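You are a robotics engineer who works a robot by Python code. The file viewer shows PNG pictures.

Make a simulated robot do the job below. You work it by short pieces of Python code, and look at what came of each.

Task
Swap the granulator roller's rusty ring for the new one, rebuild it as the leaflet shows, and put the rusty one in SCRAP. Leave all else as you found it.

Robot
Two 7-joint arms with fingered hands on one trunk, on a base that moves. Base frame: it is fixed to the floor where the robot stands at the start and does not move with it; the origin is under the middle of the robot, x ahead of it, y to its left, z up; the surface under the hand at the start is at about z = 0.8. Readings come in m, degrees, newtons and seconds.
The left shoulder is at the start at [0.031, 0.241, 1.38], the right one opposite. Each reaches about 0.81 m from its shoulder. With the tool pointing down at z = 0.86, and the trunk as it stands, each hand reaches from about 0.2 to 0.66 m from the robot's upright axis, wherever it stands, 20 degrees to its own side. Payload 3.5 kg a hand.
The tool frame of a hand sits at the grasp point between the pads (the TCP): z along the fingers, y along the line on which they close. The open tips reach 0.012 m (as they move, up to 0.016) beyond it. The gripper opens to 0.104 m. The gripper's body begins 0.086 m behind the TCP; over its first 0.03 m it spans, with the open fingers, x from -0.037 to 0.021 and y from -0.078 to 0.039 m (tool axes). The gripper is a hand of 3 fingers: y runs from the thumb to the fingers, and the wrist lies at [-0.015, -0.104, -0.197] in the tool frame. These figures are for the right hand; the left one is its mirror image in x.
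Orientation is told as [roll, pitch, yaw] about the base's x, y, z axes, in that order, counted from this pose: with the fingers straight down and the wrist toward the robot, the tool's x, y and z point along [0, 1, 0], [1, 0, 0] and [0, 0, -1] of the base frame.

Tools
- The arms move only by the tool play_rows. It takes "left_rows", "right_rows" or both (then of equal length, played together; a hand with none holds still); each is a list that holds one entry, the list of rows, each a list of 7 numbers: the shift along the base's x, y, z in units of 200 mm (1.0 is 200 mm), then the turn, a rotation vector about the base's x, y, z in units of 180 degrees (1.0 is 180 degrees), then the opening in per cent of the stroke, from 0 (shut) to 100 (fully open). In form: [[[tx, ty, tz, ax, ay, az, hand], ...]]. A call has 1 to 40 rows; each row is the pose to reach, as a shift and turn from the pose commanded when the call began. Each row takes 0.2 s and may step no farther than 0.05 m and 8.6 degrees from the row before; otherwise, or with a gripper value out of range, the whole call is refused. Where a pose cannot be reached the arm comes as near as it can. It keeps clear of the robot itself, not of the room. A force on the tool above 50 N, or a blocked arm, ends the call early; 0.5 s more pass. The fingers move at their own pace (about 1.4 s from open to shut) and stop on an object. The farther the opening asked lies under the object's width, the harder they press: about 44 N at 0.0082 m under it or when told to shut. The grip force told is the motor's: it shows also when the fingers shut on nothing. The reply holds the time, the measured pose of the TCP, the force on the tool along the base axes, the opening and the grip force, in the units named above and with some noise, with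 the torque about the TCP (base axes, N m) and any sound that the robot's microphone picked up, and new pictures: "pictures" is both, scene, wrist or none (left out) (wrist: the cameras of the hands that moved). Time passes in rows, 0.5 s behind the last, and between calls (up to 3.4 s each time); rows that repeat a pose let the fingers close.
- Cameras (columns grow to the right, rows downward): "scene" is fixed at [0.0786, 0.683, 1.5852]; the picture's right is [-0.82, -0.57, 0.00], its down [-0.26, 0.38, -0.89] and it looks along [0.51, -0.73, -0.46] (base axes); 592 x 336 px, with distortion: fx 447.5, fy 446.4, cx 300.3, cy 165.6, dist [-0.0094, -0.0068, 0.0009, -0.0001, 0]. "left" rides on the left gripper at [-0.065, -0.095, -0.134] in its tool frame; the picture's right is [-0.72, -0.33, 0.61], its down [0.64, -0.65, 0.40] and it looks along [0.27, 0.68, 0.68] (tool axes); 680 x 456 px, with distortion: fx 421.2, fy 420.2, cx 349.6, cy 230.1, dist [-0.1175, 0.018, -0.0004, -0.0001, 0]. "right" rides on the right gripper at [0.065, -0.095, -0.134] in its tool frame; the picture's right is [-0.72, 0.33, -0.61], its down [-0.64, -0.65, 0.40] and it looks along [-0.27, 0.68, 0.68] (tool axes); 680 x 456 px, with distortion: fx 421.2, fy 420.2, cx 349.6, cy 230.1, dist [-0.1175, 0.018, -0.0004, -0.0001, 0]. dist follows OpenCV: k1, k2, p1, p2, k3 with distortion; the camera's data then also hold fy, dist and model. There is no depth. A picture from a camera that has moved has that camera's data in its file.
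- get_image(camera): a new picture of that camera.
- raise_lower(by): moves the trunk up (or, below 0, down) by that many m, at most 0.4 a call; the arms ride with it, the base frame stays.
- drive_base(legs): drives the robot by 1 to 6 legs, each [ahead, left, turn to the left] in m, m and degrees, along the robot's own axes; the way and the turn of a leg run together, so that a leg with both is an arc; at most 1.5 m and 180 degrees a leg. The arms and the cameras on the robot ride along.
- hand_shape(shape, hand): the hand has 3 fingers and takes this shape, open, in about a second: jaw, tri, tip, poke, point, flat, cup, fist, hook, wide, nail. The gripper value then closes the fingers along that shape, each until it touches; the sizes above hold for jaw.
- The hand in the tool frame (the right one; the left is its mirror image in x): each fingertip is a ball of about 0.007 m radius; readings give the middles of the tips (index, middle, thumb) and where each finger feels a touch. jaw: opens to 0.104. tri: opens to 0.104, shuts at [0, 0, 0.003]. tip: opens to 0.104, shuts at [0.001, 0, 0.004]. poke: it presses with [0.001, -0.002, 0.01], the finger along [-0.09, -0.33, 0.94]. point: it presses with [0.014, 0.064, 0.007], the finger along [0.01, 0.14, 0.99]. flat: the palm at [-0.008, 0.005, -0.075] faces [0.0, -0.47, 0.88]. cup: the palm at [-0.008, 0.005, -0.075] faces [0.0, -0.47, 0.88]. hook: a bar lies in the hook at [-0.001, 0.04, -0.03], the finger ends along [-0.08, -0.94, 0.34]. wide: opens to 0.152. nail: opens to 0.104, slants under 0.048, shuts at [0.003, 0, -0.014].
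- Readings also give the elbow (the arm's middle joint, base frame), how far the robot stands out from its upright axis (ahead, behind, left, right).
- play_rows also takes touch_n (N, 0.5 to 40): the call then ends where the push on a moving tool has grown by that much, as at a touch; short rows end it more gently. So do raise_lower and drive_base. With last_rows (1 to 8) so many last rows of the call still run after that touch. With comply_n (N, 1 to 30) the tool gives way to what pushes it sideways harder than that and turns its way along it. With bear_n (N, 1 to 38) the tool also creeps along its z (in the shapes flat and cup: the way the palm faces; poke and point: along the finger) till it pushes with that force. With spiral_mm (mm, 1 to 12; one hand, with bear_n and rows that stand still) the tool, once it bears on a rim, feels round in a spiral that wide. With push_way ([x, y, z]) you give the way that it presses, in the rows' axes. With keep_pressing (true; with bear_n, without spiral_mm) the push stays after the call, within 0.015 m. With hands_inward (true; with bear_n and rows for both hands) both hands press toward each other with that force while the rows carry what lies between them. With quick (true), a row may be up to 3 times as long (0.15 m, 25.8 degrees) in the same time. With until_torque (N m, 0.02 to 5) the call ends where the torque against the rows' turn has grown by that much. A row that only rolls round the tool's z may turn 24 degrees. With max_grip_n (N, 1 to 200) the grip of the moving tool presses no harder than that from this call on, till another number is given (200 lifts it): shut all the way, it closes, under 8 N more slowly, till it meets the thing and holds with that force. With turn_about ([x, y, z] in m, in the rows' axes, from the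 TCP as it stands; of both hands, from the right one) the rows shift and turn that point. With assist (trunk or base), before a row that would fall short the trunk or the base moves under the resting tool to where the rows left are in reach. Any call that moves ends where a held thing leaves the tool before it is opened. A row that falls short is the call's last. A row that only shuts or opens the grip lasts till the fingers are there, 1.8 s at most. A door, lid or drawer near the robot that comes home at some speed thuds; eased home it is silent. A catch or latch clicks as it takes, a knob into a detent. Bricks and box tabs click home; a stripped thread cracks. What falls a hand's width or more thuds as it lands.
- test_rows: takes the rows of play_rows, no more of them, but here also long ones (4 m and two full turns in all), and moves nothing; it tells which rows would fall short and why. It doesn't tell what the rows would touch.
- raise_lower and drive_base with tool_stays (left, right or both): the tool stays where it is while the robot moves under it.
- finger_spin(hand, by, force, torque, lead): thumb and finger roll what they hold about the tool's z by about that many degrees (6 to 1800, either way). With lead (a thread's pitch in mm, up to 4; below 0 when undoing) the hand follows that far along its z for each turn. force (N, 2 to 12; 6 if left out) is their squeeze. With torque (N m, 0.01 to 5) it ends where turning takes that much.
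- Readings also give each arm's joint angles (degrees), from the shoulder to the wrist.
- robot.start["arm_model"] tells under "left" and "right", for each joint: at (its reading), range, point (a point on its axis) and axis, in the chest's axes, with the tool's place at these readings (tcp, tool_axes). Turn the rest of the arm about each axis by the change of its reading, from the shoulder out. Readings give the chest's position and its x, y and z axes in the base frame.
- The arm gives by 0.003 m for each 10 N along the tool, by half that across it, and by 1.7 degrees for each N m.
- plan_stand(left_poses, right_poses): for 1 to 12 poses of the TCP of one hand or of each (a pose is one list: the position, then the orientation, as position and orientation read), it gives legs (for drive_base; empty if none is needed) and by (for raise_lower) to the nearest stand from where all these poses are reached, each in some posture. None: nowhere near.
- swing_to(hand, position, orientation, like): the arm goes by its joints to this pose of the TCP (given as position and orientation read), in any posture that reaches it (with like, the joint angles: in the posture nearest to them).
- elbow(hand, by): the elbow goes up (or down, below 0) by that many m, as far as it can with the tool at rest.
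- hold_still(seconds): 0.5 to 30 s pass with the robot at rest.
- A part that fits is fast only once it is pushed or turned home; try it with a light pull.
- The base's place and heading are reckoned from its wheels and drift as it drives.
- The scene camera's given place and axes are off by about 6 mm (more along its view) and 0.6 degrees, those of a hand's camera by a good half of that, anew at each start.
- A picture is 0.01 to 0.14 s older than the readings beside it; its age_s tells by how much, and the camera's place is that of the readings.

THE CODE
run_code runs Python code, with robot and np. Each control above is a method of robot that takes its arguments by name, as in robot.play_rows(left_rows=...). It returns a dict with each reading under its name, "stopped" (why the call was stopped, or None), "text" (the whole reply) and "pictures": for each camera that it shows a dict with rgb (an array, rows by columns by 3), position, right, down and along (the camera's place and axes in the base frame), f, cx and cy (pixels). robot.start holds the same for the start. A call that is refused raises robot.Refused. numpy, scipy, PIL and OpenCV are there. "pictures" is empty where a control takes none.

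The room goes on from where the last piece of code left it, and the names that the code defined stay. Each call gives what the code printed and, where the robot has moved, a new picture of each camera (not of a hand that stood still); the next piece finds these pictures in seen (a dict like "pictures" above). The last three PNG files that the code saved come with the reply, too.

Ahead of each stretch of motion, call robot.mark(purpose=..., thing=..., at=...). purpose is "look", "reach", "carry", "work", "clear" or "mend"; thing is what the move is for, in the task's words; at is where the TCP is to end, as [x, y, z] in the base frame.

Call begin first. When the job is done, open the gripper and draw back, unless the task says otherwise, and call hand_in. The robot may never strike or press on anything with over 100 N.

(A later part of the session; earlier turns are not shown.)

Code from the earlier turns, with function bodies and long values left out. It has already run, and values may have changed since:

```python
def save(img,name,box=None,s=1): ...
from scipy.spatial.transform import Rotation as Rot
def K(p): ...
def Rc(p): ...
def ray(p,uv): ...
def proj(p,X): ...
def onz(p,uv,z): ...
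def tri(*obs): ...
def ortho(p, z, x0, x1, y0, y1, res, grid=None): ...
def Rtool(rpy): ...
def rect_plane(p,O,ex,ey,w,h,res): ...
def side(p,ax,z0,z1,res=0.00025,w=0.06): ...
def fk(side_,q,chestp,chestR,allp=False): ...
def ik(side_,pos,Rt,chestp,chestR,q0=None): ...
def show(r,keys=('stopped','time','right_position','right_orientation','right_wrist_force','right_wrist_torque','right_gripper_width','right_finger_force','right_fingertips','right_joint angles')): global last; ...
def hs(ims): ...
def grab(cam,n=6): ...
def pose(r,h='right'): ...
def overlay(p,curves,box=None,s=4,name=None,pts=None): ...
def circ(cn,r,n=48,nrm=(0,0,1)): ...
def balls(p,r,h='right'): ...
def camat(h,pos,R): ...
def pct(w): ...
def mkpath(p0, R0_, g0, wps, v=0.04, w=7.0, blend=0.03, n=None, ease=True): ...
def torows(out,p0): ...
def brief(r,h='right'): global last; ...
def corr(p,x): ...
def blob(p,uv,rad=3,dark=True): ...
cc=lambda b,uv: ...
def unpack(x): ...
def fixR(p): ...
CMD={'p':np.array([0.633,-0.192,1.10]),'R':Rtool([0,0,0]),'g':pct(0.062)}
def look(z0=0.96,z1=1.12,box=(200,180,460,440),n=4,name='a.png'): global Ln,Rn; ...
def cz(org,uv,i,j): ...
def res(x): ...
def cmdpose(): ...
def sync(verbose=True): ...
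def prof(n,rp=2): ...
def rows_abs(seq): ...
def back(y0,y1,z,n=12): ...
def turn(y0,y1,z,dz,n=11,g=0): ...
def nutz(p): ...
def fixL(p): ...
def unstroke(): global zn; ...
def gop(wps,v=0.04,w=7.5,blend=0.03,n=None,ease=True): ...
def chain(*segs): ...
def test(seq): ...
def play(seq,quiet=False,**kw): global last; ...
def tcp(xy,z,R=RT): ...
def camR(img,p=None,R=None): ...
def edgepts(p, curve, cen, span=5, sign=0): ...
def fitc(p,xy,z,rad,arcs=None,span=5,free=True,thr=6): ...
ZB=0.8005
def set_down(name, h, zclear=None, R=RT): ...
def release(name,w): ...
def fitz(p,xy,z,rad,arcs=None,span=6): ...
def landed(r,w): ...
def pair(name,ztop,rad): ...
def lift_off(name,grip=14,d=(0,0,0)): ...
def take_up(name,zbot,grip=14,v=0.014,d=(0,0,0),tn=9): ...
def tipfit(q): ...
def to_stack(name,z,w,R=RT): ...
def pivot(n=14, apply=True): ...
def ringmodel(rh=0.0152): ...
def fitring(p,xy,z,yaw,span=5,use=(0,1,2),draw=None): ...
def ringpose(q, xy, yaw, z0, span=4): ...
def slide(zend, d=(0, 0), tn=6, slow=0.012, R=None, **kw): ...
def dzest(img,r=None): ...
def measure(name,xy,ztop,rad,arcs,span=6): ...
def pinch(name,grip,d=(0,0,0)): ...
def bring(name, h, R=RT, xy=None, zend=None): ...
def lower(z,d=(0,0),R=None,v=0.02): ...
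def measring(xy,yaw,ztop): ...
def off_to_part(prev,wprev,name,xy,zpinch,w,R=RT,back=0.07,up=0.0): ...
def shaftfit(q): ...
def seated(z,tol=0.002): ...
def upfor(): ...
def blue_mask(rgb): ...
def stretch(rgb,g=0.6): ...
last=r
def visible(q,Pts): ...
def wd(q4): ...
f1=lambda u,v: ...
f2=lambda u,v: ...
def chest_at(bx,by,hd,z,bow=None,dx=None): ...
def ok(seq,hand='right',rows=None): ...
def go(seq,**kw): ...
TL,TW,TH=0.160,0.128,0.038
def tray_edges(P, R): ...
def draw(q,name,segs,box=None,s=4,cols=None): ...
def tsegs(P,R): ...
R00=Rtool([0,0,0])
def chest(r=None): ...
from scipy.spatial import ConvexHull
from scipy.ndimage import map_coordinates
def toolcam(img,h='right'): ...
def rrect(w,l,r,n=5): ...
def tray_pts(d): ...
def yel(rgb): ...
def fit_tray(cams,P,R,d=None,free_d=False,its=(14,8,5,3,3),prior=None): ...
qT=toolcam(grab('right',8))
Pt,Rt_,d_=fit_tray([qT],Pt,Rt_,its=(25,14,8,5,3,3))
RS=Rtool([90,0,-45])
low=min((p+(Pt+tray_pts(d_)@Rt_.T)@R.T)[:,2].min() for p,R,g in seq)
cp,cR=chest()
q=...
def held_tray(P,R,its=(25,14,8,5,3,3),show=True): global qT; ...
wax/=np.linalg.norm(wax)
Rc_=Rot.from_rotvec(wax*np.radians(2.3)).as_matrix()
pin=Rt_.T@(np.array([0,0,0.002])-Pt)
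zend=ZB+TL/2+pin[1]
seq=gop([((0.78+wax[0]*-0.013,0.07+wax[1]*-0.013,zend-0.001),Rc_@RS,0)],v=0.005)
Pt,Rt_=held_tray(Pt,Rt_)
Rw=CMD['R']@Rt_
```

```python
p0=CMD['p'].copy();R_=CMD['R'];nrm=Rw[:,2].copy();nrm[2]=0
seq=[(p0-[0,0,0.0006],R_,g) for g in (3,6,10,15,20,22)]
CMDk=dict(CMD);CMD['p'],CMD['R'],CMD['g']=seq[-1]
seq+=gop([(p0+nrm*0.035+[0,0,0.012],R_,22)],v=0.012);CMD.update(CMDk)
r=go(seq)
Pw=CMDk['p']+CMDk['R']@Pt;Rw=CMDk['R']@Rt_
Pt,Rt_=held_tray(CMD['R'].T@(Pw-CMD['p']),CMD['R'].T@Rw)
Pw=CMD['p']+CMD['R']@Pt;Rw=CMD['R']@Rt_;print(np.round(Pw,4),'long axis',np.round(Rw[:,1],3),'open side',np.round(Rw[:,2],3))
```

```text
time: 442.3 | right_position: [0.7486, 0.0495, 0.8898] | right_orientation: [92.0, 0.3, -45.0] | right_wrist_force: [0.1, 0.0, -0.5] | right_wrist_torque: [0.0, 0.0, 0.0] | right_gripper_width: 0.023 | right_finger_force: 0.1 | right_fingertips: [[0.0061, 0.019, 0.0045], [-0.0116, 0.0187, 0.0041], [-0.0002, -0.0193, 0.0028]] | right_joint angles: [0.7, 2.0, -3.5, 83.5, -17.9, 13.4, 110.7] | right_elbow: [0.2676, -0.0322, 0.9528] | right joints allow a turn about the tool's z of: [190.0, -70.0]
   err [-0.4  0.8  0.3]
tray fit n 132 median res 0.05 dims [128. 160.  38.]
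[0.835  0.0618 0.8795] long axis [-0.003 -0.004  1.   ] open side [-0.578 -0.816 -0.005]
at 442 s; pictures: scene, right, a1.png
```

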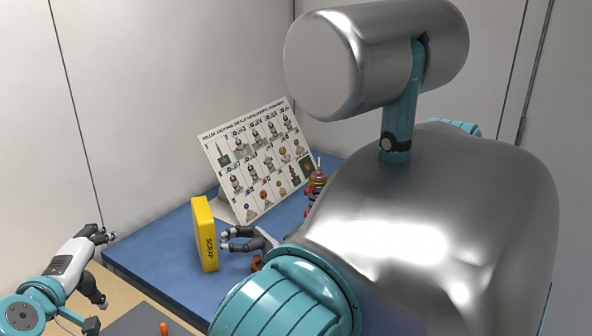

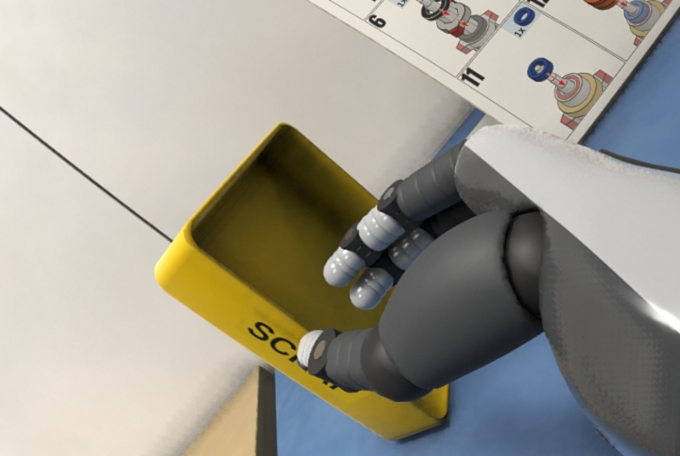

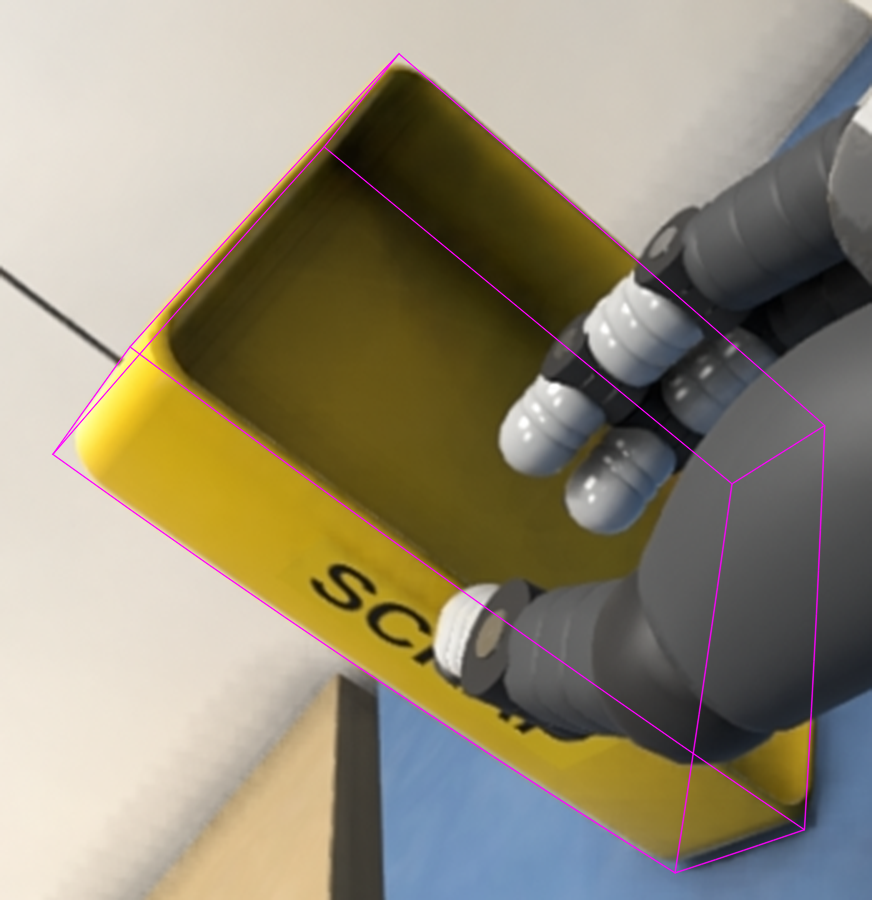

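```python
PSI=np.degrees(np.arctan2(Rw[0,2],-Rw[1,2]));print('yaw',PSI)
RG=Rtool([-20,0,PSI])
Ptop=Pw+Rw[:,2]*0.0176;Ptop[2]=ZB+TL
PG=Ptop+[0,0,-0.012]+RG[:,2]*0.003
print(np.round(PG,4))
seq=gop([((0.735,0.028,0.955),Rtool([70,0,-42]),30),((0.775,0.02,1.025),Rtool([20,0,-38]),70),(PG-RG[:,2]*0.045,RG,100)],v=0.035,w=7.5,blend=0.03)
# clearance of the hand's outline from the standing tray
def tdist(X,P,R):
    L=(np.atleast_2d(X)-P)@R-[0,0,TH/2];return np.linalg.norm(np.maximum(np.abs(L)-[TW/2,TL/2,TH/2],0),axis=1)
HB=np.array([[x,y,z] for x in (-0.028,0.024) for y in (-0.068,0,0.074) for z in (-0.1,-0.05,0.011)])
print([round(tdist(p+HB@R.T,Pw,Rw).min(),3) for p,R,g in seq])
robot.mark(purpose='mend',thing='SCRAP tray, as a scoop for the blue ring',at=list(map(float,PG)))
r=go(seq)
r=robot.hand_shape(shape='wide',hand='right');brief(r);CMD['g']=100
Pt,Rt_=held_tray(CMD['R'].T@(Pw-CMD['p']),CMD['R'].T@Rw)
Pw2=CMD['p']+CMD['R']@Pt;Rw2=CMD['R']@Rt_;print(np.round(Pw2,4),'long axis',np.round(Rw2[:,1],3),'open side',np.round(Rw2[:,2],3))
save(grab('left',6)['rgb'],'/tmp/a2.png',s=1.5)
```

```text
yaw -35.3225682624115
[0.8243 0.0466 0.9457]
[np.float64(0.013), np.float64(0.017), np.float64(0.022), np.float64(0.025), np.float64(0.029), np.float64(0.034), np.float64(0.039), np.float64(0.044), np.float64(0.049), np.float64(0.053), np.float64(0.054), np.float64(0.052), np.float64(0.047), np.float64(0.037), np.float64(0.028), np.float64(0.02), np.float64(0.018), np.float64(0.019)]
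time: 447.0 | right_position: [0.832, 0.0597, 0.9867] | right_orientation: [-20.0, -0.1, -35.2] | right_wrist_force: [0.3, 0.1, 0.0] | right_wrist_torque: [0.02, 0.01, 0.0] | right_gripper_width: 0.0982 | right_finger_force: 0.1 | right_fingertips: [[0.0054, 0.0574, 0.0025], [-0.0104, 0.0585, 0.0035], [-0.0001, -0.0584, 0.0004]] | right_joint angles: [73.6, 0.2, -57.4, 49.1, 10.5, -102.3, 60.8] | right_elbow: [0.5514, -0.0001, 1.158] | right joints allow a turn about the tool's z of: [20.0, -90.0]
   err [-1.2  0.6 -1.3]
time: 447.9 | right_position: [0.8321, 0.0597, 0.9869] | right_orientation: [-20.0, -0.1, -35.3] | right_wrist_force: [-0.1, 1.0, -0.3] | right_wrist_torque: [0.01, 0.01, 0.0] | right_gripper_width: 0.1507 | right_finger_force: 0.1 | right_fingertips: [[0.006, 0.0819, -0.0137], [-0.0105, 0.0815, -0.0123], [-0.0021, -0.0827, -0.0141]] | right_joint angles: [73.7, 0.2, -57.4, 49.1, 10.5, -102.3, 60.8] | right_elbow: [0.5514, -0.0001, 1.158]
tray fit n 143 median res 0.22 dims [128. 160.  38.]
[0.8332 0.0641 0.8819] long axis [-0.006  0.005  1.   ] open side [-0.565 -0.825  0.001]
at 448 s; pictures: scene, right, a1.png, a2.png
```

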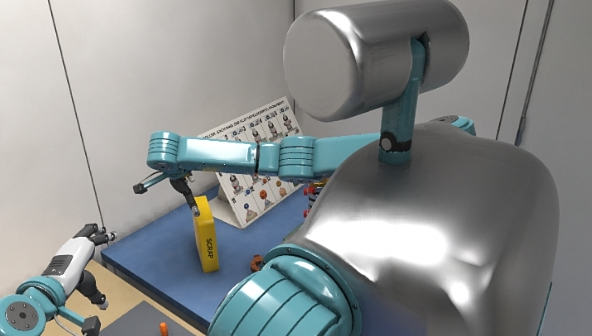

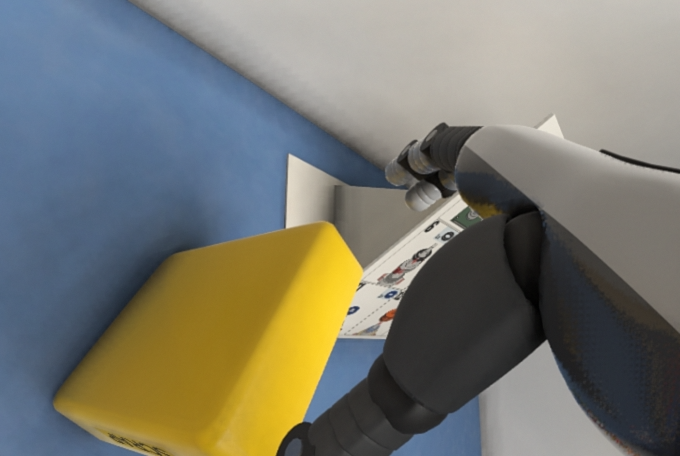

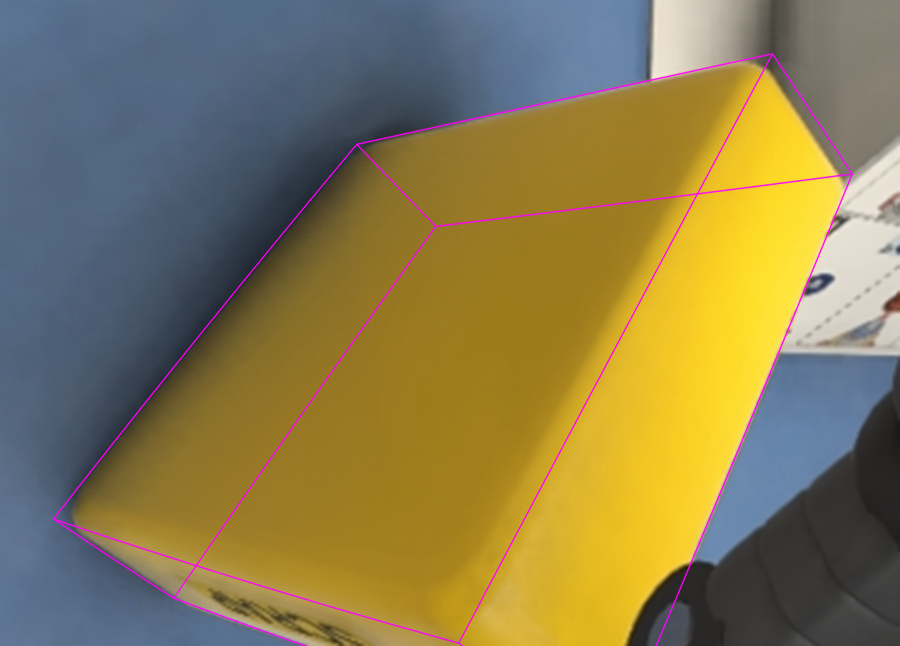

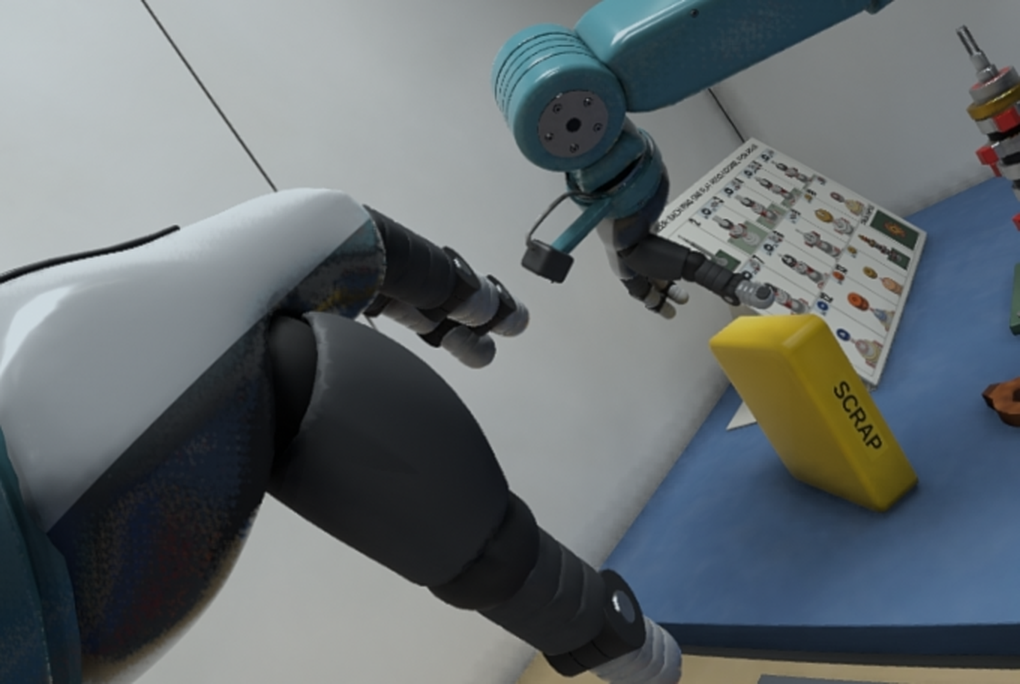

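```python
Pw,Rw=Pw2,Rw2
PSI=np.degrees(np.arctan2(Rw[0,2],-Rw[1,2]));RG=Rtool([-20,0,PSI])
Ptop=Pw+Rw[:,2]*0.0176+[0,0,TL/2]
PG=Ptop+[0,0,-0.0125]+RG[:,2]*0.003
seq=gop([(PG,RG,96)],v=0.012)
r=go(seq,touch_n=5)
if not r['stopped']:
    r=play([(PG,RG,g) for g in (90,87,85,83,80,76,74)],max_grip_n=12)
    Pt,Rt_=held_tray(CMD['R'].T@(Pw-CMD['p']),CMD['R'].T@Rw)
    def ingrip(r=None):
        r=last if r is None else r
        Rw=CMD['R']@Rt_
        print('long axis',np.round(Rw[:,1],3),'open side',np.round(Rw[:,2],3),'lowest',round((CMD['p']+(Pt+tray_pts(d_)@Rt_.T)@CMD['R'].T)[:,2].min(),4))
        print('tips in tray (mm)',np.round((np.array(r['right_fingertips'])-Pt)@Rt_*1000,1).tolist())
        if 'right_touch' in r: print('touch in tray',[np.round((np.array(t)-Pt)@Rt_*1000,1).tolist() for t in r['right_touch'] if t is not None and len(t)==3])
    ingrip()
    save(grab('left',6)['rgb'],'/tmp/a2.png',box=(380,120,640,360),s=4)
```

```text
time: 451.0 | right_position: [0.8225, 0.0503, 0.945] | right_orientation: [-20.0, 0.0, -34.2] | right_wrist_force: [-0.4, 0.4, 0.0] | right_wrist_torque: [-0.02, -0.02, 0.0] | right_gripper_width: 0.1474 | right_finger_force: 0.0 | right_fingertips: [[0.006, 0.0806, -0.0117], [-0.0105, 0.0813, -0.0118], [0.0, -0.0813, -0.0129]] | right_joint angles: [69.1, 3.4, -60.2, 53.1, 11.3, -99.8, 63.5] | right_elbow: [0.542, -0.0173, 1.1333] | right joints allow a turn about the tool's z of: [20.0, -100.0]
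   err [-0.2  1.5 -1.6]
time: 453.3 | right_position: [0.8245, 0.0497, 0.9477] | right_orientation: [-20.0, -0.3, -34.2] | right_wrist_force: [1.4, 0.0, 2.9] | right_mean force: [0.41, -0.12, 1.22] | right_wrist_torque: [-0.08, -0.14, -0.01] | right_gripper_width: 0.1318 | right_finger_force: 12.1 | right_fingertips: [[0.0059, 0.073, -0.0066], [-0.0104, 0.071, -0.0045], [-0.0009, -0.0719, -0.0063]] | right_touch: [[0.0071, 0.0654, -0.0147], [-0.0115, 0.0663, -0.0043], [0.0001, -0.0632, -0.0129]] | right_joint angles: [69.2, 3.4, -60.3, 53.2, 11.1, -99.8, 63.6] | right_elbow: [0.5419, -0.0149, 1.1304] | right joints allow a turn about the tool's z of: [20.0, -100.0]
   err [1.8 0.9 1.1]
tray fit n 148 median res 0.24 dims [128. 160.  38.]
long axis [0.    0.002 1.   ] open side [-0.566 -0.824  0.002] lowest 0.7998
tips in tray (mm) [[74.6, 70.8, 8.7], [72.7, 74.4, 24.7], [-70.3, 73.0, 15.4]]
touch in tray [[67.0, 78.0, 4.8], [68.0, 74.6, 25.9], [-61.6, 78.8, 12.2]]
at 453 s; pictures: scene, right, a1.png, a2.png
```

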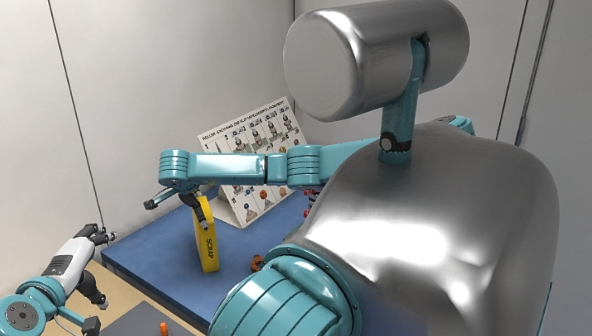

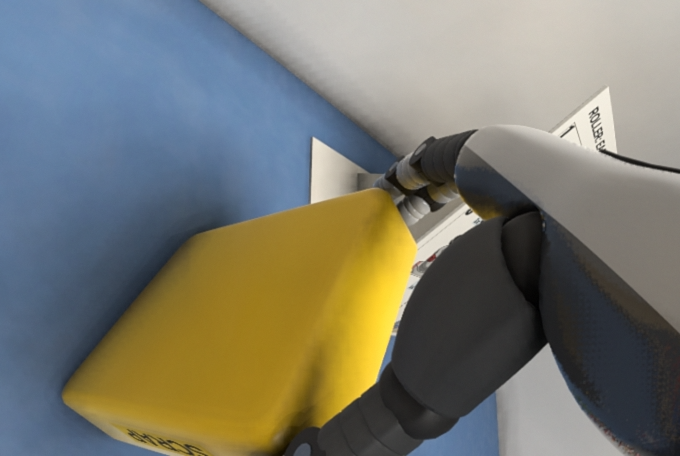

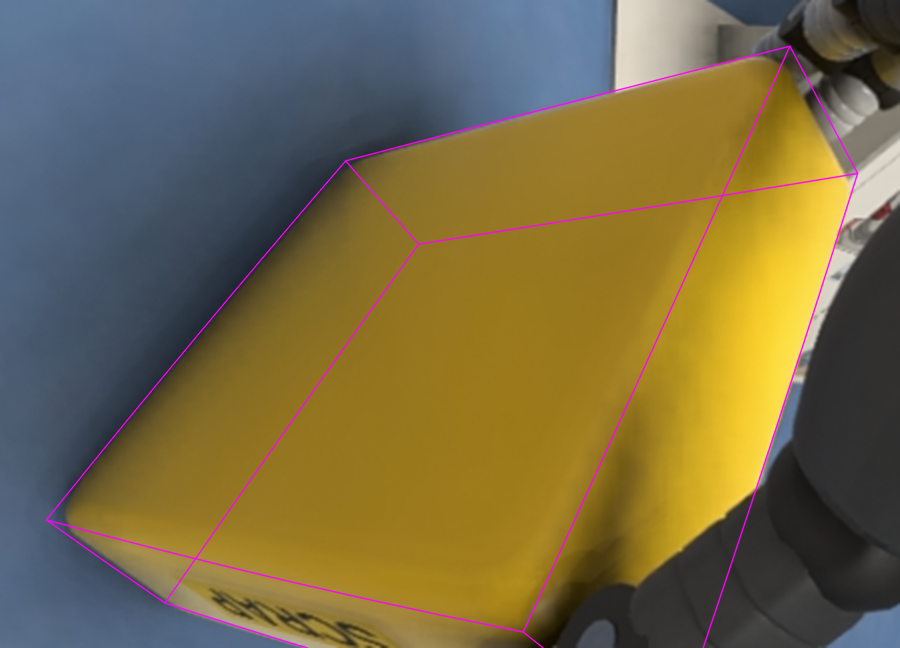

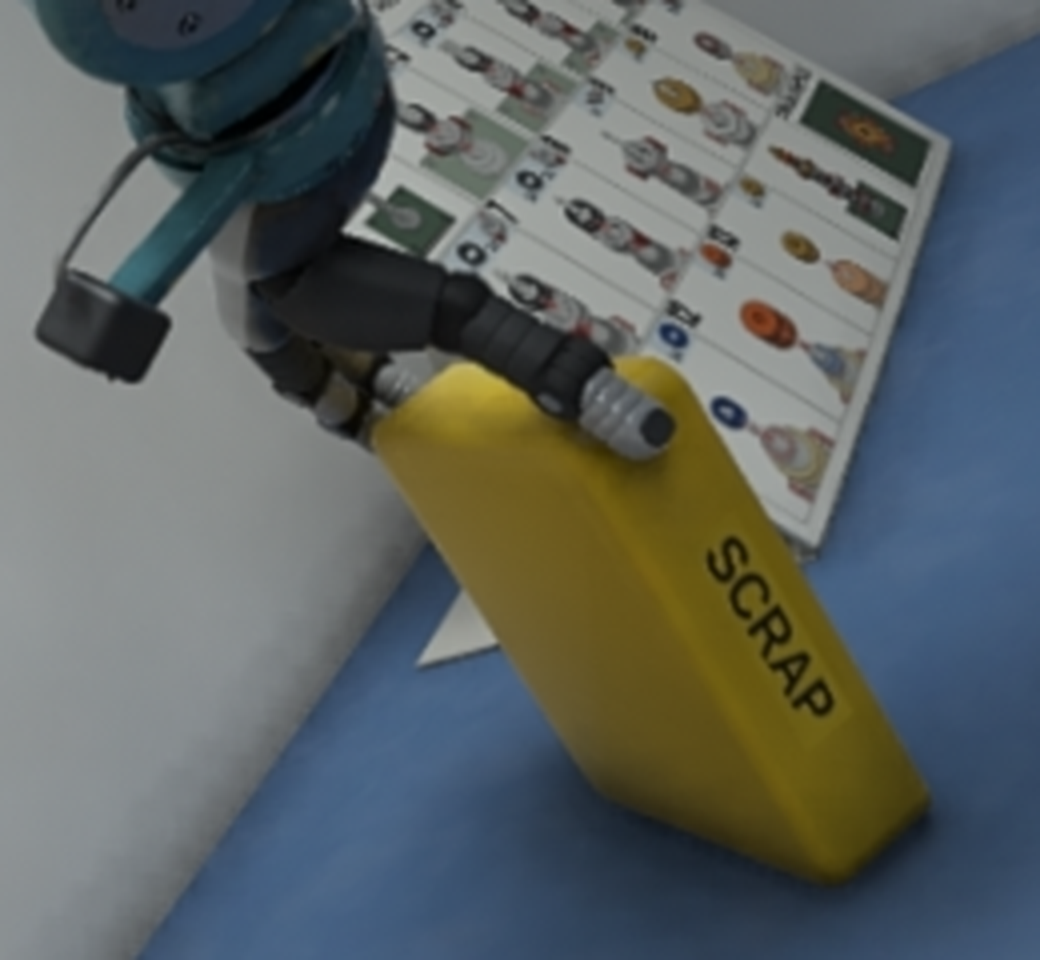

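```python
Pt0,Rt0=Pt.copy(),Rt_.copy()
def slip(P0,R0_):
    dP=R0_.T@((Pt+Rt_@np.array([0,0.075,0.018]))-(P0+R0_@np.array([0,0.075,0.018])));dR=Rot.from_matrix(R0_.T@Rt_).as_rotvec(degrees=True)
    print('slip at grip (tray axes, mm)',np.round(dP*1000,2),'turn',np.round(dR,2))
seq=[(PG+[0,0,dz],RG,70) for dz in (0,0.0005,0.001,0.002,0.004,0.008,0.012,0.012)]
r=play(seq,max_grip_n=36)
Pt,Rt_=held_tray(Pt,Rt_,its=(8,5,3,3));ingrip();slip(Pt0,Rt0)
Pt1,Rt1=Pt.copy(),Rt_.copy()
r=robot.hold_still(seconds=8);brief(r)
Pt,Rt_=held_tray(Pt,Rt_,its=(8,5,3,3));ingrip();slip(Pt1,Rt1)
```

```text
time: 455.4 | right_position: [0.8214, 0.0493, 0.9581] | right_orientation: [-20.0, 0.1, -34.2] | right_wrist_force: [0.5, -0.2, -1.2] | right_wrist_torque: [-0.01, -0.01, 0.03] | right_gripper_width: 0.1292 | right_finger_force: 29.5 | right_fingertips: [[0.0061, 0.0706, -0.0049], [-0.011, 0.07, -0.0032], [-0.0002, -0.073, -0.0047]] | right_touch: [[0.0067, 0.0655, -0.0139], [-0.0117, 0.0646, -0.0032], [-0.0002, -0.0642, -0.0125]] | right_joint angles: [69.7, 4.0, -59.7, 55.2, 11.5, -101.8, 62.9] | right_elbow: [0.5428, -0.0202, 1.1355] | right joints allow a turn about the tool's z of: [20.0, -100.0]
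   err [-1.3  0.5 -0.5]
tray fit n 141 median res 0.24 dims [128. 160.  38.]
long axis [0.003 0.036 0.999] open side [-0.567 -0.823  0.031] lowest 0.8094
tips in tray (mm) [[76.0, 69.1, 10.0], [75.5, 72.8, 26.8], [-67.5, 73.4, 16.5]]
touch in tray [[71.0, 77.5, 6.6], [70.1, 73.1, 27.4], [-58.6, 80.7, 14.1]]
slip at grip (tray axes, mm) [-3.85 -0.97 -1.17] turn [-1.67 -0.09  0.97]
time: 463.4 | right_position: [0.8214, 0.0493, 0.958] | right_orientation: [-20.0, 0.1, -34.2] | right_wrist_force: [0.6, 0.4, -1.4] | right_mean force: [-0.04, -0.01, -1.33] | right_wrist_torque: [-0.01, 0.02, 0.03] | right_gripper_width: 0.1282 | right_finger_force: 36.2 | right_fingertips: [[0.0061, 0.0706, -0.0049], [-0.011, 0.07, -0.0032], [0.0007, -0.0713, -0.0049]] | right_touch: [[0.0064, 0.0646, -0.0144], [-0.0108, 0.0649, -0.0031], [0.0006, -0.0652, -0.0122]] | right_joint angles: [69.7, 4.0, -59.7, 55.2, 11.5, -101.8, 62.9] | right_elbow: [0.5428, -0.0202, 1.1355]
tray fit n 146 median res 0.21 dims [128. 160.  38.]
long axis [0.    0.005 1.   ] open side [-0.567 -0.823  0.004] lowest 0.8105
tips in tray (mm) [[74.4, 70.2, 9.7], [73.8, 74.4, 26.4], [-67.5, 72.4, 15.2]]
touch in tray [[68.4, 79.1, 6.2], [68.7, 74.3, 26.3], [-61.4, 79.3, 12.8]]
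slip at grip (tray axes, mm) [ 1.71 -0.23  0.41] turn [ 1.54  0.01 -0.87]
at 463 s; pictures: scene, right, a1.png
```

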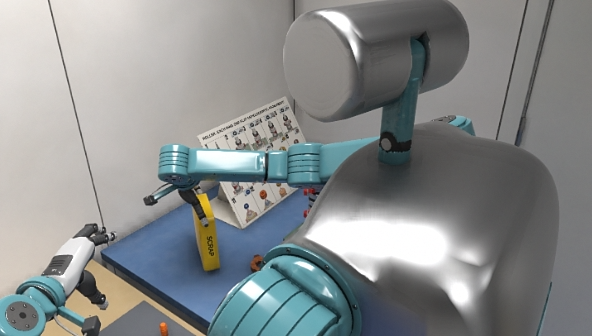

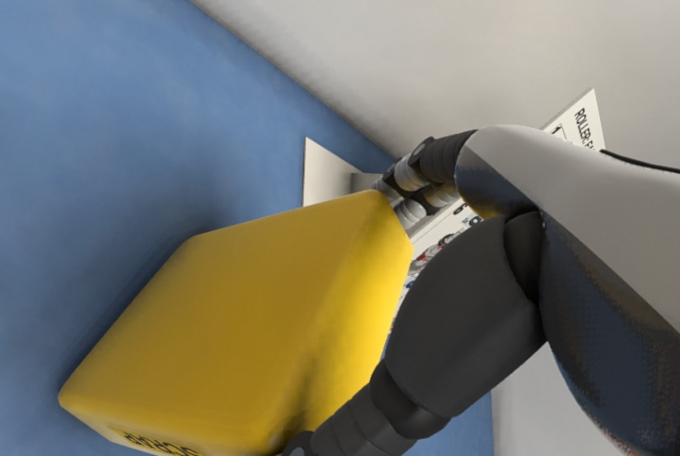

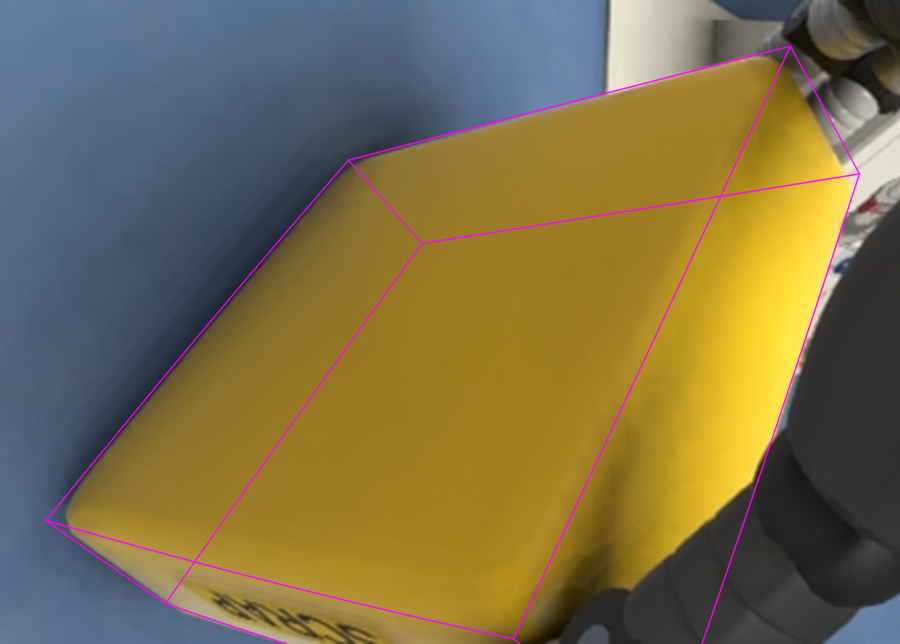

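```python
A_=grab('right',12)
r=robot.hold_still(seconds=12);brief(r)
B_=grab('right',12)
def edge_offsets(a,b,P,R):
    out=[]
    X=P+tray_pts(d_)@R.T;q=qT;Xc=(X-q['position'])@Rc(q).T;n2=Xc[:,:2]/Xc[:,2:];h=ConvexHull(n2).vertices
    Ya,Yb=yel(a['rgb']),yel(b['rgb'])
    for i,j in zip(h,np.roll(h,-1)):
        if np.linalg.norm(n2[i]-n2[j])*420<25: continue
        ds=[]
        for t in np.linspace(0.1,0.9,30):
            x=X[i]*(1-t)+X[j]*t;u=proj(q,[x,x+(X[j]-X[i])*1e-3]);tg=u[1]-u[0];tg/=np.linalg.norm(tg);nn=np.array([tg[1],-tg[0]])
            s=np.arange(-6,6.01,0.25);uv=u[0]+s[:,None]*nn
            if uv.min()<1 or uv[:,1].max()>454: continue
            ya=map_coordinates(Ya,uv[:,::-1].T,order=1);yb=map_coordinates(Yb,uv[:,::-1].T,order=1)
            if abs(ya[0]-ya[-1])<0.4: continue
            ds.append((yb-ya).sum()*0.25/abs(ya[0]-ya[-1]))
        if ds: out.append((np.round(proj(q,(X[i]+X[j])/2)[0]).tolist(),round(np.median(ds),2)))
    return out
print(edge_offsets(A_,B_,Pt,Rt_))
dd=np.clip(128+3*(B_['rgb'].astype(int)-A_['rgb']),0,255).astype(np.uint8);save(dd,'/tmp/a1.png',s=1.5)
```

```text
time: 475.4 | right_position: [0.8214, 0.0493, 0.958] | right_orientation: [-20.0, 0.1, -34.2] | right_wrist_force: [0.6, -0.1, -1.3] | right_mean force: [0.03, -0.05, -1.24] | right_wrist_torque: [0.01, 0.01, 0.0] | right_gripper_width: 0.1277 | right_finger_force: 36.1 | right_fingertips: [[0.0058, 0.0685, -0.0046], [-0.0105, 0.0697, -0.0021], [0.0012, -0.072, -0.0052]] | right_touch: [[0.0068, 0.0655, -0.0127], [-0.0093, 0.0638, -0.0021], [0.0019, -0.0651, -0.012]] | right_joint angles: [69.7, 4.0, -59.7, 55.2, 11.5, -101.8, 62.9] | right_elbow: [0.5428, -0.0202, 1.1355]
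[([184.0, 464.0], np.float64(0.09)), ([81.0, 421.0], np.float64(0.67)), ([126.0, 307.0], np.float64(3.86)), ([267.0, 216.0], np.float64(1.12)), ([400.0, 220.0], np.float64(-1.17)), ([383.0, 345.0], np.float64(-1.62))]
at 475 s; pictures: scene, a1.png
```

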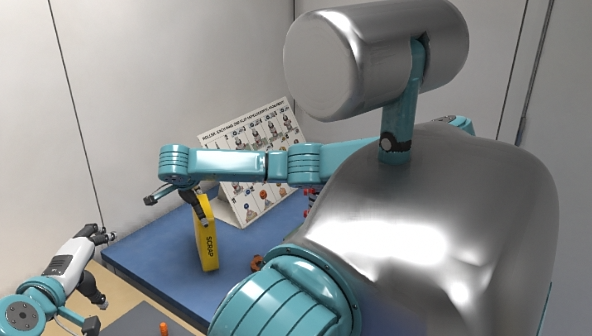

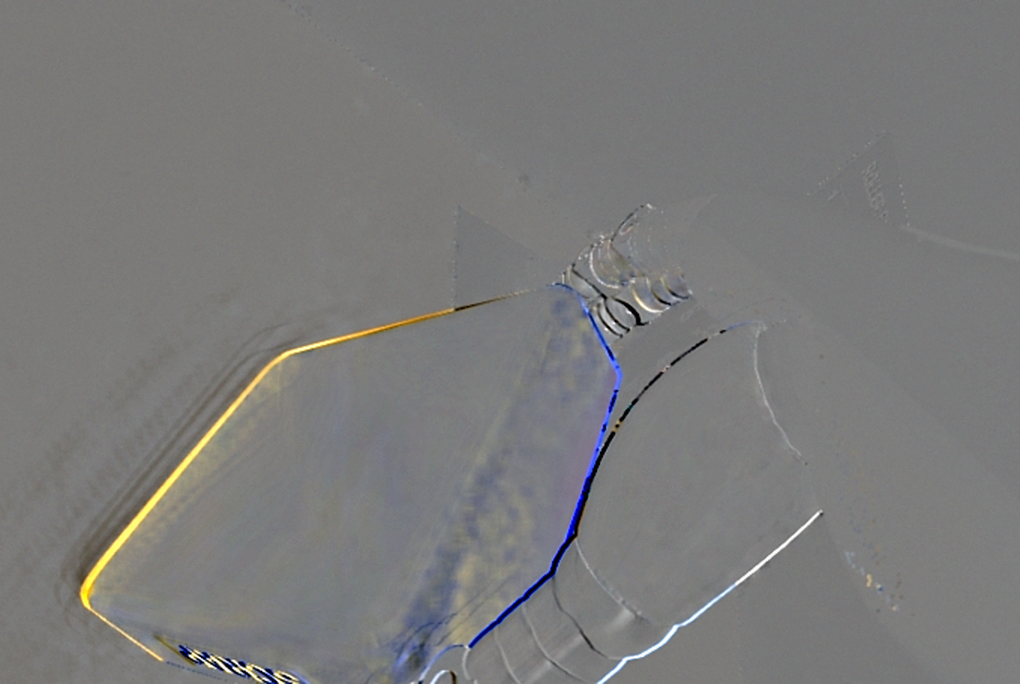

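```python
def tray_pts(d):
    w,l,h=d;out=[]
    for inset,z in ((0.004,0.0),(0.0012,0.0012),(0,0.004),(0,h)):
        o=rrect(w-2*inset,l-2*inset,0.006-inset*0.9);out.append(np.c_[o,np.full(len(o),z)])
    return np.vstack(out)
hist=[]
def watch():
    global Pt,Rt_
    Pt,Rt_=held_tray(Pt,Rt_,its=(8,5,3,3));hist.append((last['time'],Pt.copy(),Rt_.copy()));ingrip()
    if len(hist)>1: slip(*hist[-2][1:])
watch()
for k in range(2):
    A_=B_
    r=robot.hold_still(seconds=8);last=r;print(r['time'],r['right_gripper_width'],r['right_finger_force'],r['right_fingertips'],r['right_touch'])
    B_=grab('right',12);print(edge_offsets(A_,B_,Pt,Rt_));watch()
```

```text
tray fit n 145 median res 0.22 dims [128. 160.  38.]
long axis [-0.008  0.     1.   ] open side [-0.569 -0.822 -0.004] lowest 0.8105
tips in tray (mm) [[73.2, 69.4, 11.6], [74.5, 72.7, 27.7], [-67.3, 72.5, 16.5]]
touch in tray [[70.2, 76.7, 7.8], [68.6, 72.3, 26.6], [-60.3, 78.6, 13.4]]
483.4 0.1277 36.1 [[0.0058, 0.0685, -0.0046], [-0.0098, 0.0676, -0.0015], [0.0021, -0.0722, -0.005]] [[0.0067, 0.0661, -0.0139], [-0.0104, 0.0642, -0.0023], [0.0001, -0.0654, -0.0116]]
[([180.0, 463.0], np.float64(-0.5)), ([79.0, 420.0], np.float64(-0.36)), ([125.0, 303.0], np.float64(1.0)), ([265.0, 215.0], np.float64(0.27)), ([400.0, 221.0], np.float64(-0.16)), ([381.0, 345.0], np.float64(-0.61))]
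tray fit n 146 median res 0.2 dims [128. 160.  38.]
long axis [-0.01  -0.001  1.   ] open side [-0.574 -0.819 -0.006] lowest 0.8102
tips in tray (mm) [[73.1, 69.5, 11.4], [72.4, 72.0, 27.1], [-67.6, 72.3, 16.4]]
touch in tray [[70.7, 77.9, 7.4], [69.0, 73.0, 27.5], [-60.7, 79.1, 15.9]]
slip at grip (tray axes, mm) [ 0.08 -0.2  -0.27] turn [ 0.11 -0.33  0.06]
491.4 0.1276 36.4 [[0.0058, 0.0685, -0.0046], [-0.0105, 0.0677, -0.0022], [0.0021, -0.0722, -0.005]] [[0.0064, 0.0647, -0.0134], [-0.0096, 0.0643, -0.002], [0.0003, -0.0642, -0.0119]]
[([77.0, 419.0], np.float64(-0.24)), ([124.0, 302.0], np.float64(0.75)), ([265.0, 215.0], np.float64(0.13)), ([400.0, 222.0], np.float64(-0.0)), ([380.0, 345.0], np.float64(-0.0)), ([178.0, 462.0], np.float64(-0.3))]
tray fit n 147 median res 0.23 dims [128. 160.  38.]
long axis [-0.012 -0.002  1.   ] open side [-0.577 -0.817 -0.009] lowest 0.8101
tips in tray (mm) [[73.1, 69.4, 11.2], [72.5, 72.9, 27.4], [-67.5, 72.3, 16.7]]
touch in tray [[69.3, 77.5, 7.7], [69.1, 72.4, 26.6], [-59.5, 79.4, 15.8]]
slip at grip (tray axes, mm) [-0.02  0.01 -0.08] turn [ 0.14 -0.22  0.05]
at 491 s; pictures: scene, a1.png
```

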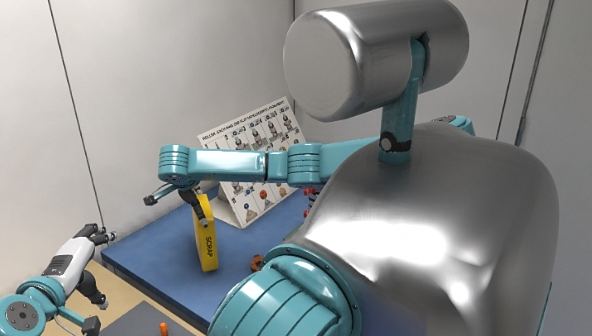

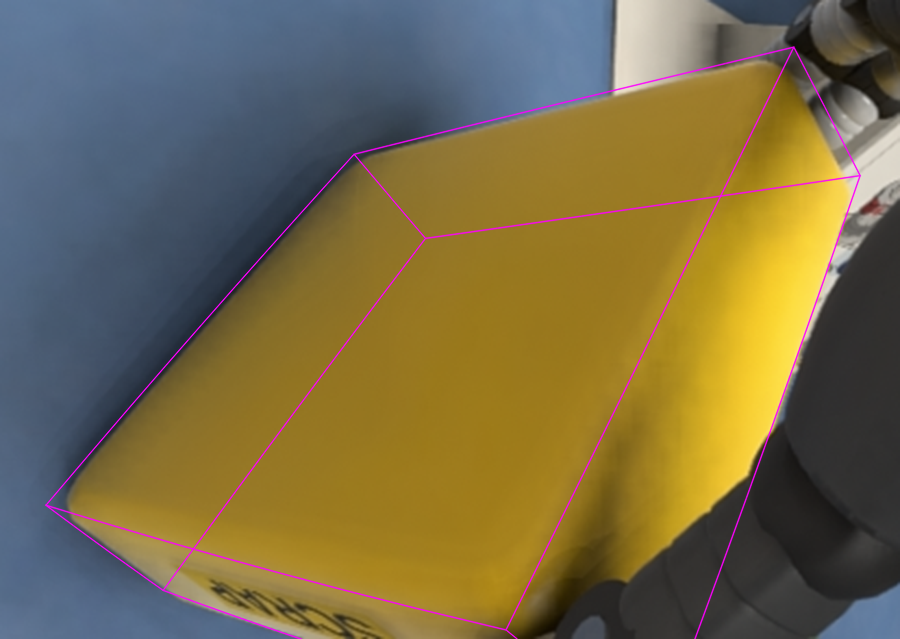

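```python
seq=gop([((0.80,0.045,0.982),RG,70),((0.72,0.02,0.985),Rtool([-15,-8,-20]),70)],v=0.025,w=5,blend=0.02)
print('lowest',min((p+(Pt+tray_pts(d_)@Rt_.T)@R.T)[:,2].min() for p,R,g in seq))
robot.mark(purpose='mend',thing='SCRAP tray, as a scoop for the blue ring',at=[0.44,0.02,0.985])
r=go(seq)
r=robot.drive_base(legs=[[-0.29,0,0]]);brief(r,'left');CMD['p'],_=pose(r)
watch()
```

```text
lowest 0.814354419075147
time: 493.2 | right_position: [0.7201, 0.0198, 0.9845] | right_orientation: [-14.9, -7.7, -19.9] | right_wrist_force: [0.2, 0.1, -1.5] | right_wrist_torque: [-0.02, 0.02, 0.03] | right_gripper_width: 0.1276 | right_finger_force: 35.6 | right_fingertips: [[0.0061, 0.0694, -0.0055], [-0.01, 0.068, -0.0019], [-0.0002, -0.0722, -0.005]] | right_touch: [[0.0086, 0.0648, -0.0131], [-0.0098, 0.0636, -0.0018], [0.0003, -0.0658, -0.0118]] | right_joint angles: [56.4, 28.4, -60.4, 110.9, 10.1, -113.2, 65.7] | right_elbow: [0.4886, -0.1442, 1.0913] | right joints allow a turn about the tool's z of: [0.0, -230.0]
   err [ 0.1 -0.2 -0.5]
time: 495.5 | left_position: [0.4052, 0.3775, 1.0599] | left_orientation: [-10.0, -40.2, -49.7] | left_wrist_force: [0.3, 0.6, 0.0] | left_wrist_torque: [-0.01, 0.02, 0.02] | left_gripper_width: 0.1038 | left_finger_force: 0.1 | left_shape: jaw | left_fingertips: [[-0.0061, 0.058, 0.0037], [0.0119, 0.0598, 0.0038], [0.0004, -0.0593, 0.0014]] | left_joint angles: [20.8, 26.6, 1.1, 111.2, 84.2, -65.3, -34.4] | left_elbow: [0.0694, 0.5901, 1.0001] | right_position: [0.4268, 0.0195, 0.9857] | right_orientation: [-14.9, -8.0, -19.8] | right_wrist_force: [0.1, 0.3, -1.5] | right_wrist_torque: [-0.04, 0.0, -0.02] | right_gripper_width: 0.1276 | right_finger_force: 35.9 | right_fingertips: [[0.0061, 0.0694, -0.0055], [-0.01, 0.068, -0.0019], [0.001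, -0.0713, -0.0054]] | right_touch: [[0.0083, 0.065, -0.0134], [-0.0102, 0.064, -0.0018], [0.0013, -0.0646, -0.012]] | right_joint angles: [56.4, 28.3, -60.4, 110.8, 10.0, -113.2, 65.8] | right_elbow: [0.1988, -0.1417, 1.0912]
tray fit n 125 median res 0.05 dims [128. 160.  38.]
long axis [-0.156 -0.023  0.987] open side [-0.338 -0.938 -0.075] lowest 0.8301
tips in tray (mm) [[73.5, 70.5, 11.1], [72.2, 72.4, 27.5], [-67.1, 72.2, 17.0]]
touch in tray [[69.1, 77.2, 6.4], [68.2, 72.4, 27.7], [-60.4, 78.3, 14.5]]
slip at grip (tray axes, mm) [0.54 0.39 0.01] turn [-1.18  0.45 -0.47]
at 495 s; pictures: scene, right, left, a1.png
```

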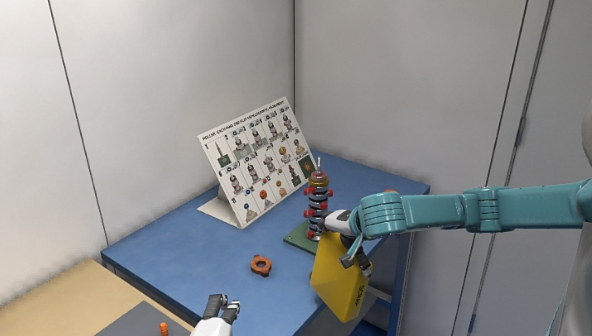

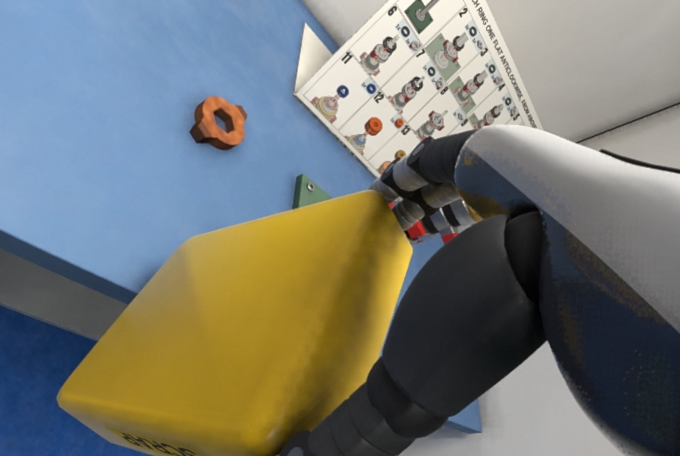

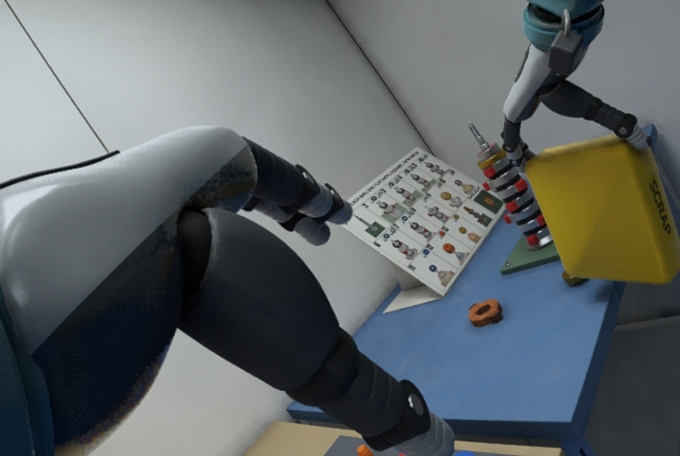

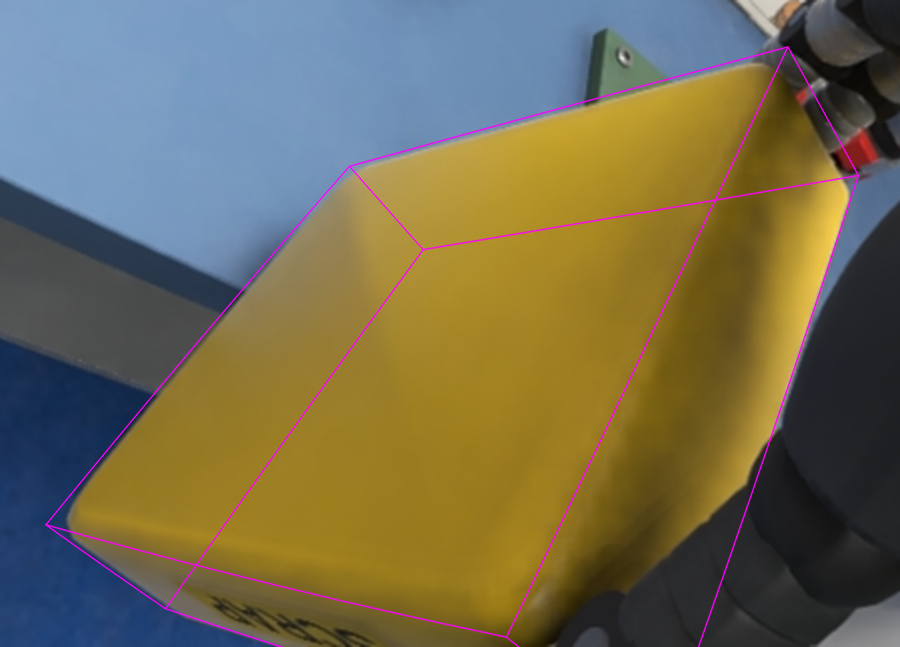

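```python
CML={'p':pose(last,'left')[0],'R':pose(last,'left')[1],'g':100}
def gopL(wps,v=0.04,w=7.5,blend=0.03,n=None,ease=True):
    out=mkpath(CML['p'],CML['R'],CML['g'],wps,v,w,blend,n,ease);R0_=CML['R']
    return [(o[:3].copy(),Rot.from_rotvec(o[3:6]).as_matrix()@R0_,float(np.clip(o[6],0,100))) for o in out]
def rowsL(seq):
    k=dict(CMD);CMD.update(CML);out=rows_abs(seq);CMD.update(k);return out
def both(sr=None,sl=None,dry=False,**kw):
    a={}
    if sr is not None: a['right_rows']=[rows_abs(sr)]
    if sl is not None: a['left_rows']=[rowsL(sl)]
    t=robot.test_rows(**a)['text']
    if not t.startswith('every row'):
        print('TEST:',t[:700]);return None
    if dry: print('in reach');return True
    r=robot.play_rows(**a,**kw);brief(r,'left')
    if r['stopped']: raise RuntimeError(r['stopped'])
    if sr is not None: CMD['p'],CMD['R'],CMD['g']=sr[-1]
    if sl is not None: CML['p'],CML['R'],CML['g']=sl[-1]
    return r
print(last['robot x, y, heading'],last['chest position'])
RV=Rtool([-20,0,0])
sr=gop([((0.37,0.0,0.96),Rtool([-15,-5,-15]),70),((0.32,-0.06,0.80),Rtool([-18,0,-5]),70),((0.25,-0.10,0.62),RV,70)],v=0.035,w=5,blend=0.04)
sl=gopL([((0.30,0.42,0.95),Rtool([-5,-20,-45]),100),((0.20,0.44,0.76),Rtool([0,0,-40]),60)],v=0.04,n=len(sr),blend=0.05)
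print([ (round(X[:,0].max(),3),round(X[:,2].min(),3)) for X in [p+(Pt+tray_pts(d_)@Rt_.T)@R.T for p,R,g in sr]])
both(sr,sl,dry=True)
```

```text
[-0.0833, 0.2149, 0.2] [-0.0492, 0.2179, 1.2551]
[(np.float64(0.501), np.float64(0.827)), (np.float64(0.477), np.float64(0.818)), (np.float64(0.449), np.float64(0.799)), (np.float64(0.432), np.float64(0.772)), (np.float64(0.42), np.float64(0.743)), (np.float64(0.408), np.float64(0.714)), (np.float64(0.395), np.float64(0.685)), (np.float64(0.383), np.float64(0.656)), (np.float64(0.371), np.float64(0.625)), (np.float64(0.359), np.float64(0.595)), (np.float64(0.346), np.float64(0.564)), (np.float64(0.334), np.float64(0.534)), (np.float64(0.322), np.float64(0.503)), (np.float64(0.313), np.float64(0.48)), (np.float64(0.31), np.float64(0.472))]
in reach
at 495 s; pictures: scene
```

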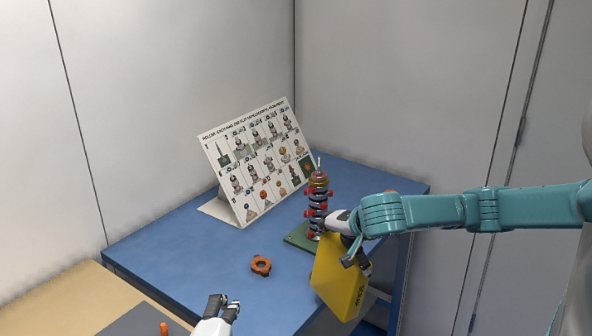

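```python
robot.mark(purpose='mend',thing='blue ring',at=[0.25,-0.10,0.62])
r=both(sr,sl)
print(r['stands out'],r['robot x, y, heading']);watch()
```

```text
time: 499.5 | left_position: [0.1998, 0.4414, 0.7605] | left_orientation: [-0.1, 0.0, -40.0] | left_wrist_force: [0.1, -0.4, -0.1] | left_wrist_torque: [-0.03, 0.03, 0.0] | left_gripper_width: 0.0618 | left_finger_force: 0.0 | left_shape: jaw | left_fingertips: [[-0.0053, 0.038, 0.0041], [0.0112, 0.0381, 0.0037], [-0.001, -0.0402, 0.0026]] | left_joint angles: [-24.2, 24.7, -3.5, 119.8, 38.1, -54.2, -31.8] | left_elbow: [-0.141, 0.5824, 1.0022] | right_position: [0.25, -0.1022, 0.6194] | right_orientation: [-19.8, 0.3, -0.2] | right_wrist_force: [0.4, 0.4, -2.4] | right_wrist_torque: [-0.02, 0.02, 0.03] | right_gripper_width: 0.1272 | right_finger_force: 36.1 | right_fingertips: [[0.0072, 0.0681, -0.0044], [-0.01, 0.068, -0.0019], [0.0021, -0.0709, -0.0052]] | right_touch: [[0.0079, 0.0648, -0.0121], [-0.0099, 0.0641, -0.0016], [0.0006, -0.0652, -0.0113]] | right_joint angles: [18.7, 41.4, -77.0, 81.7, -22.2, -55.3, 85.8] | right_elbow: [0.034, -0.202, 1.018] | left joints allow a turn about the tool's z of: [260.0, -30.0] | right joints allow a turn about the tool's z of: [120.0, -80.0]
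[0.415, 0.24, 0.431, 0.49] [-0.0838, 0.2149, 0.2]
tray fit n 88 median res 0.25 dims [128. 160.  38.]
long axis [-0.051  0.032  0.998] open side [ 0.063 -0.997  0.035] lowest 0.4693
tips in tray (mm) [[78.6, 65.5, 15.9], [77.5, 68.5, 33.0], [-60.1, 75.0, 11.8]]
touch in tray [[75.8, 72.8, 12.7], [73.6, 68.4, 32.8], [-54.1, 81.0, 11.7]]
slip at grip (tray axes, mm) [-6.39 -0.28 -0.1 ] turn [-1.23  4.04  2.89]
at 500 s; pictures: scene, right, left, a1.png
```

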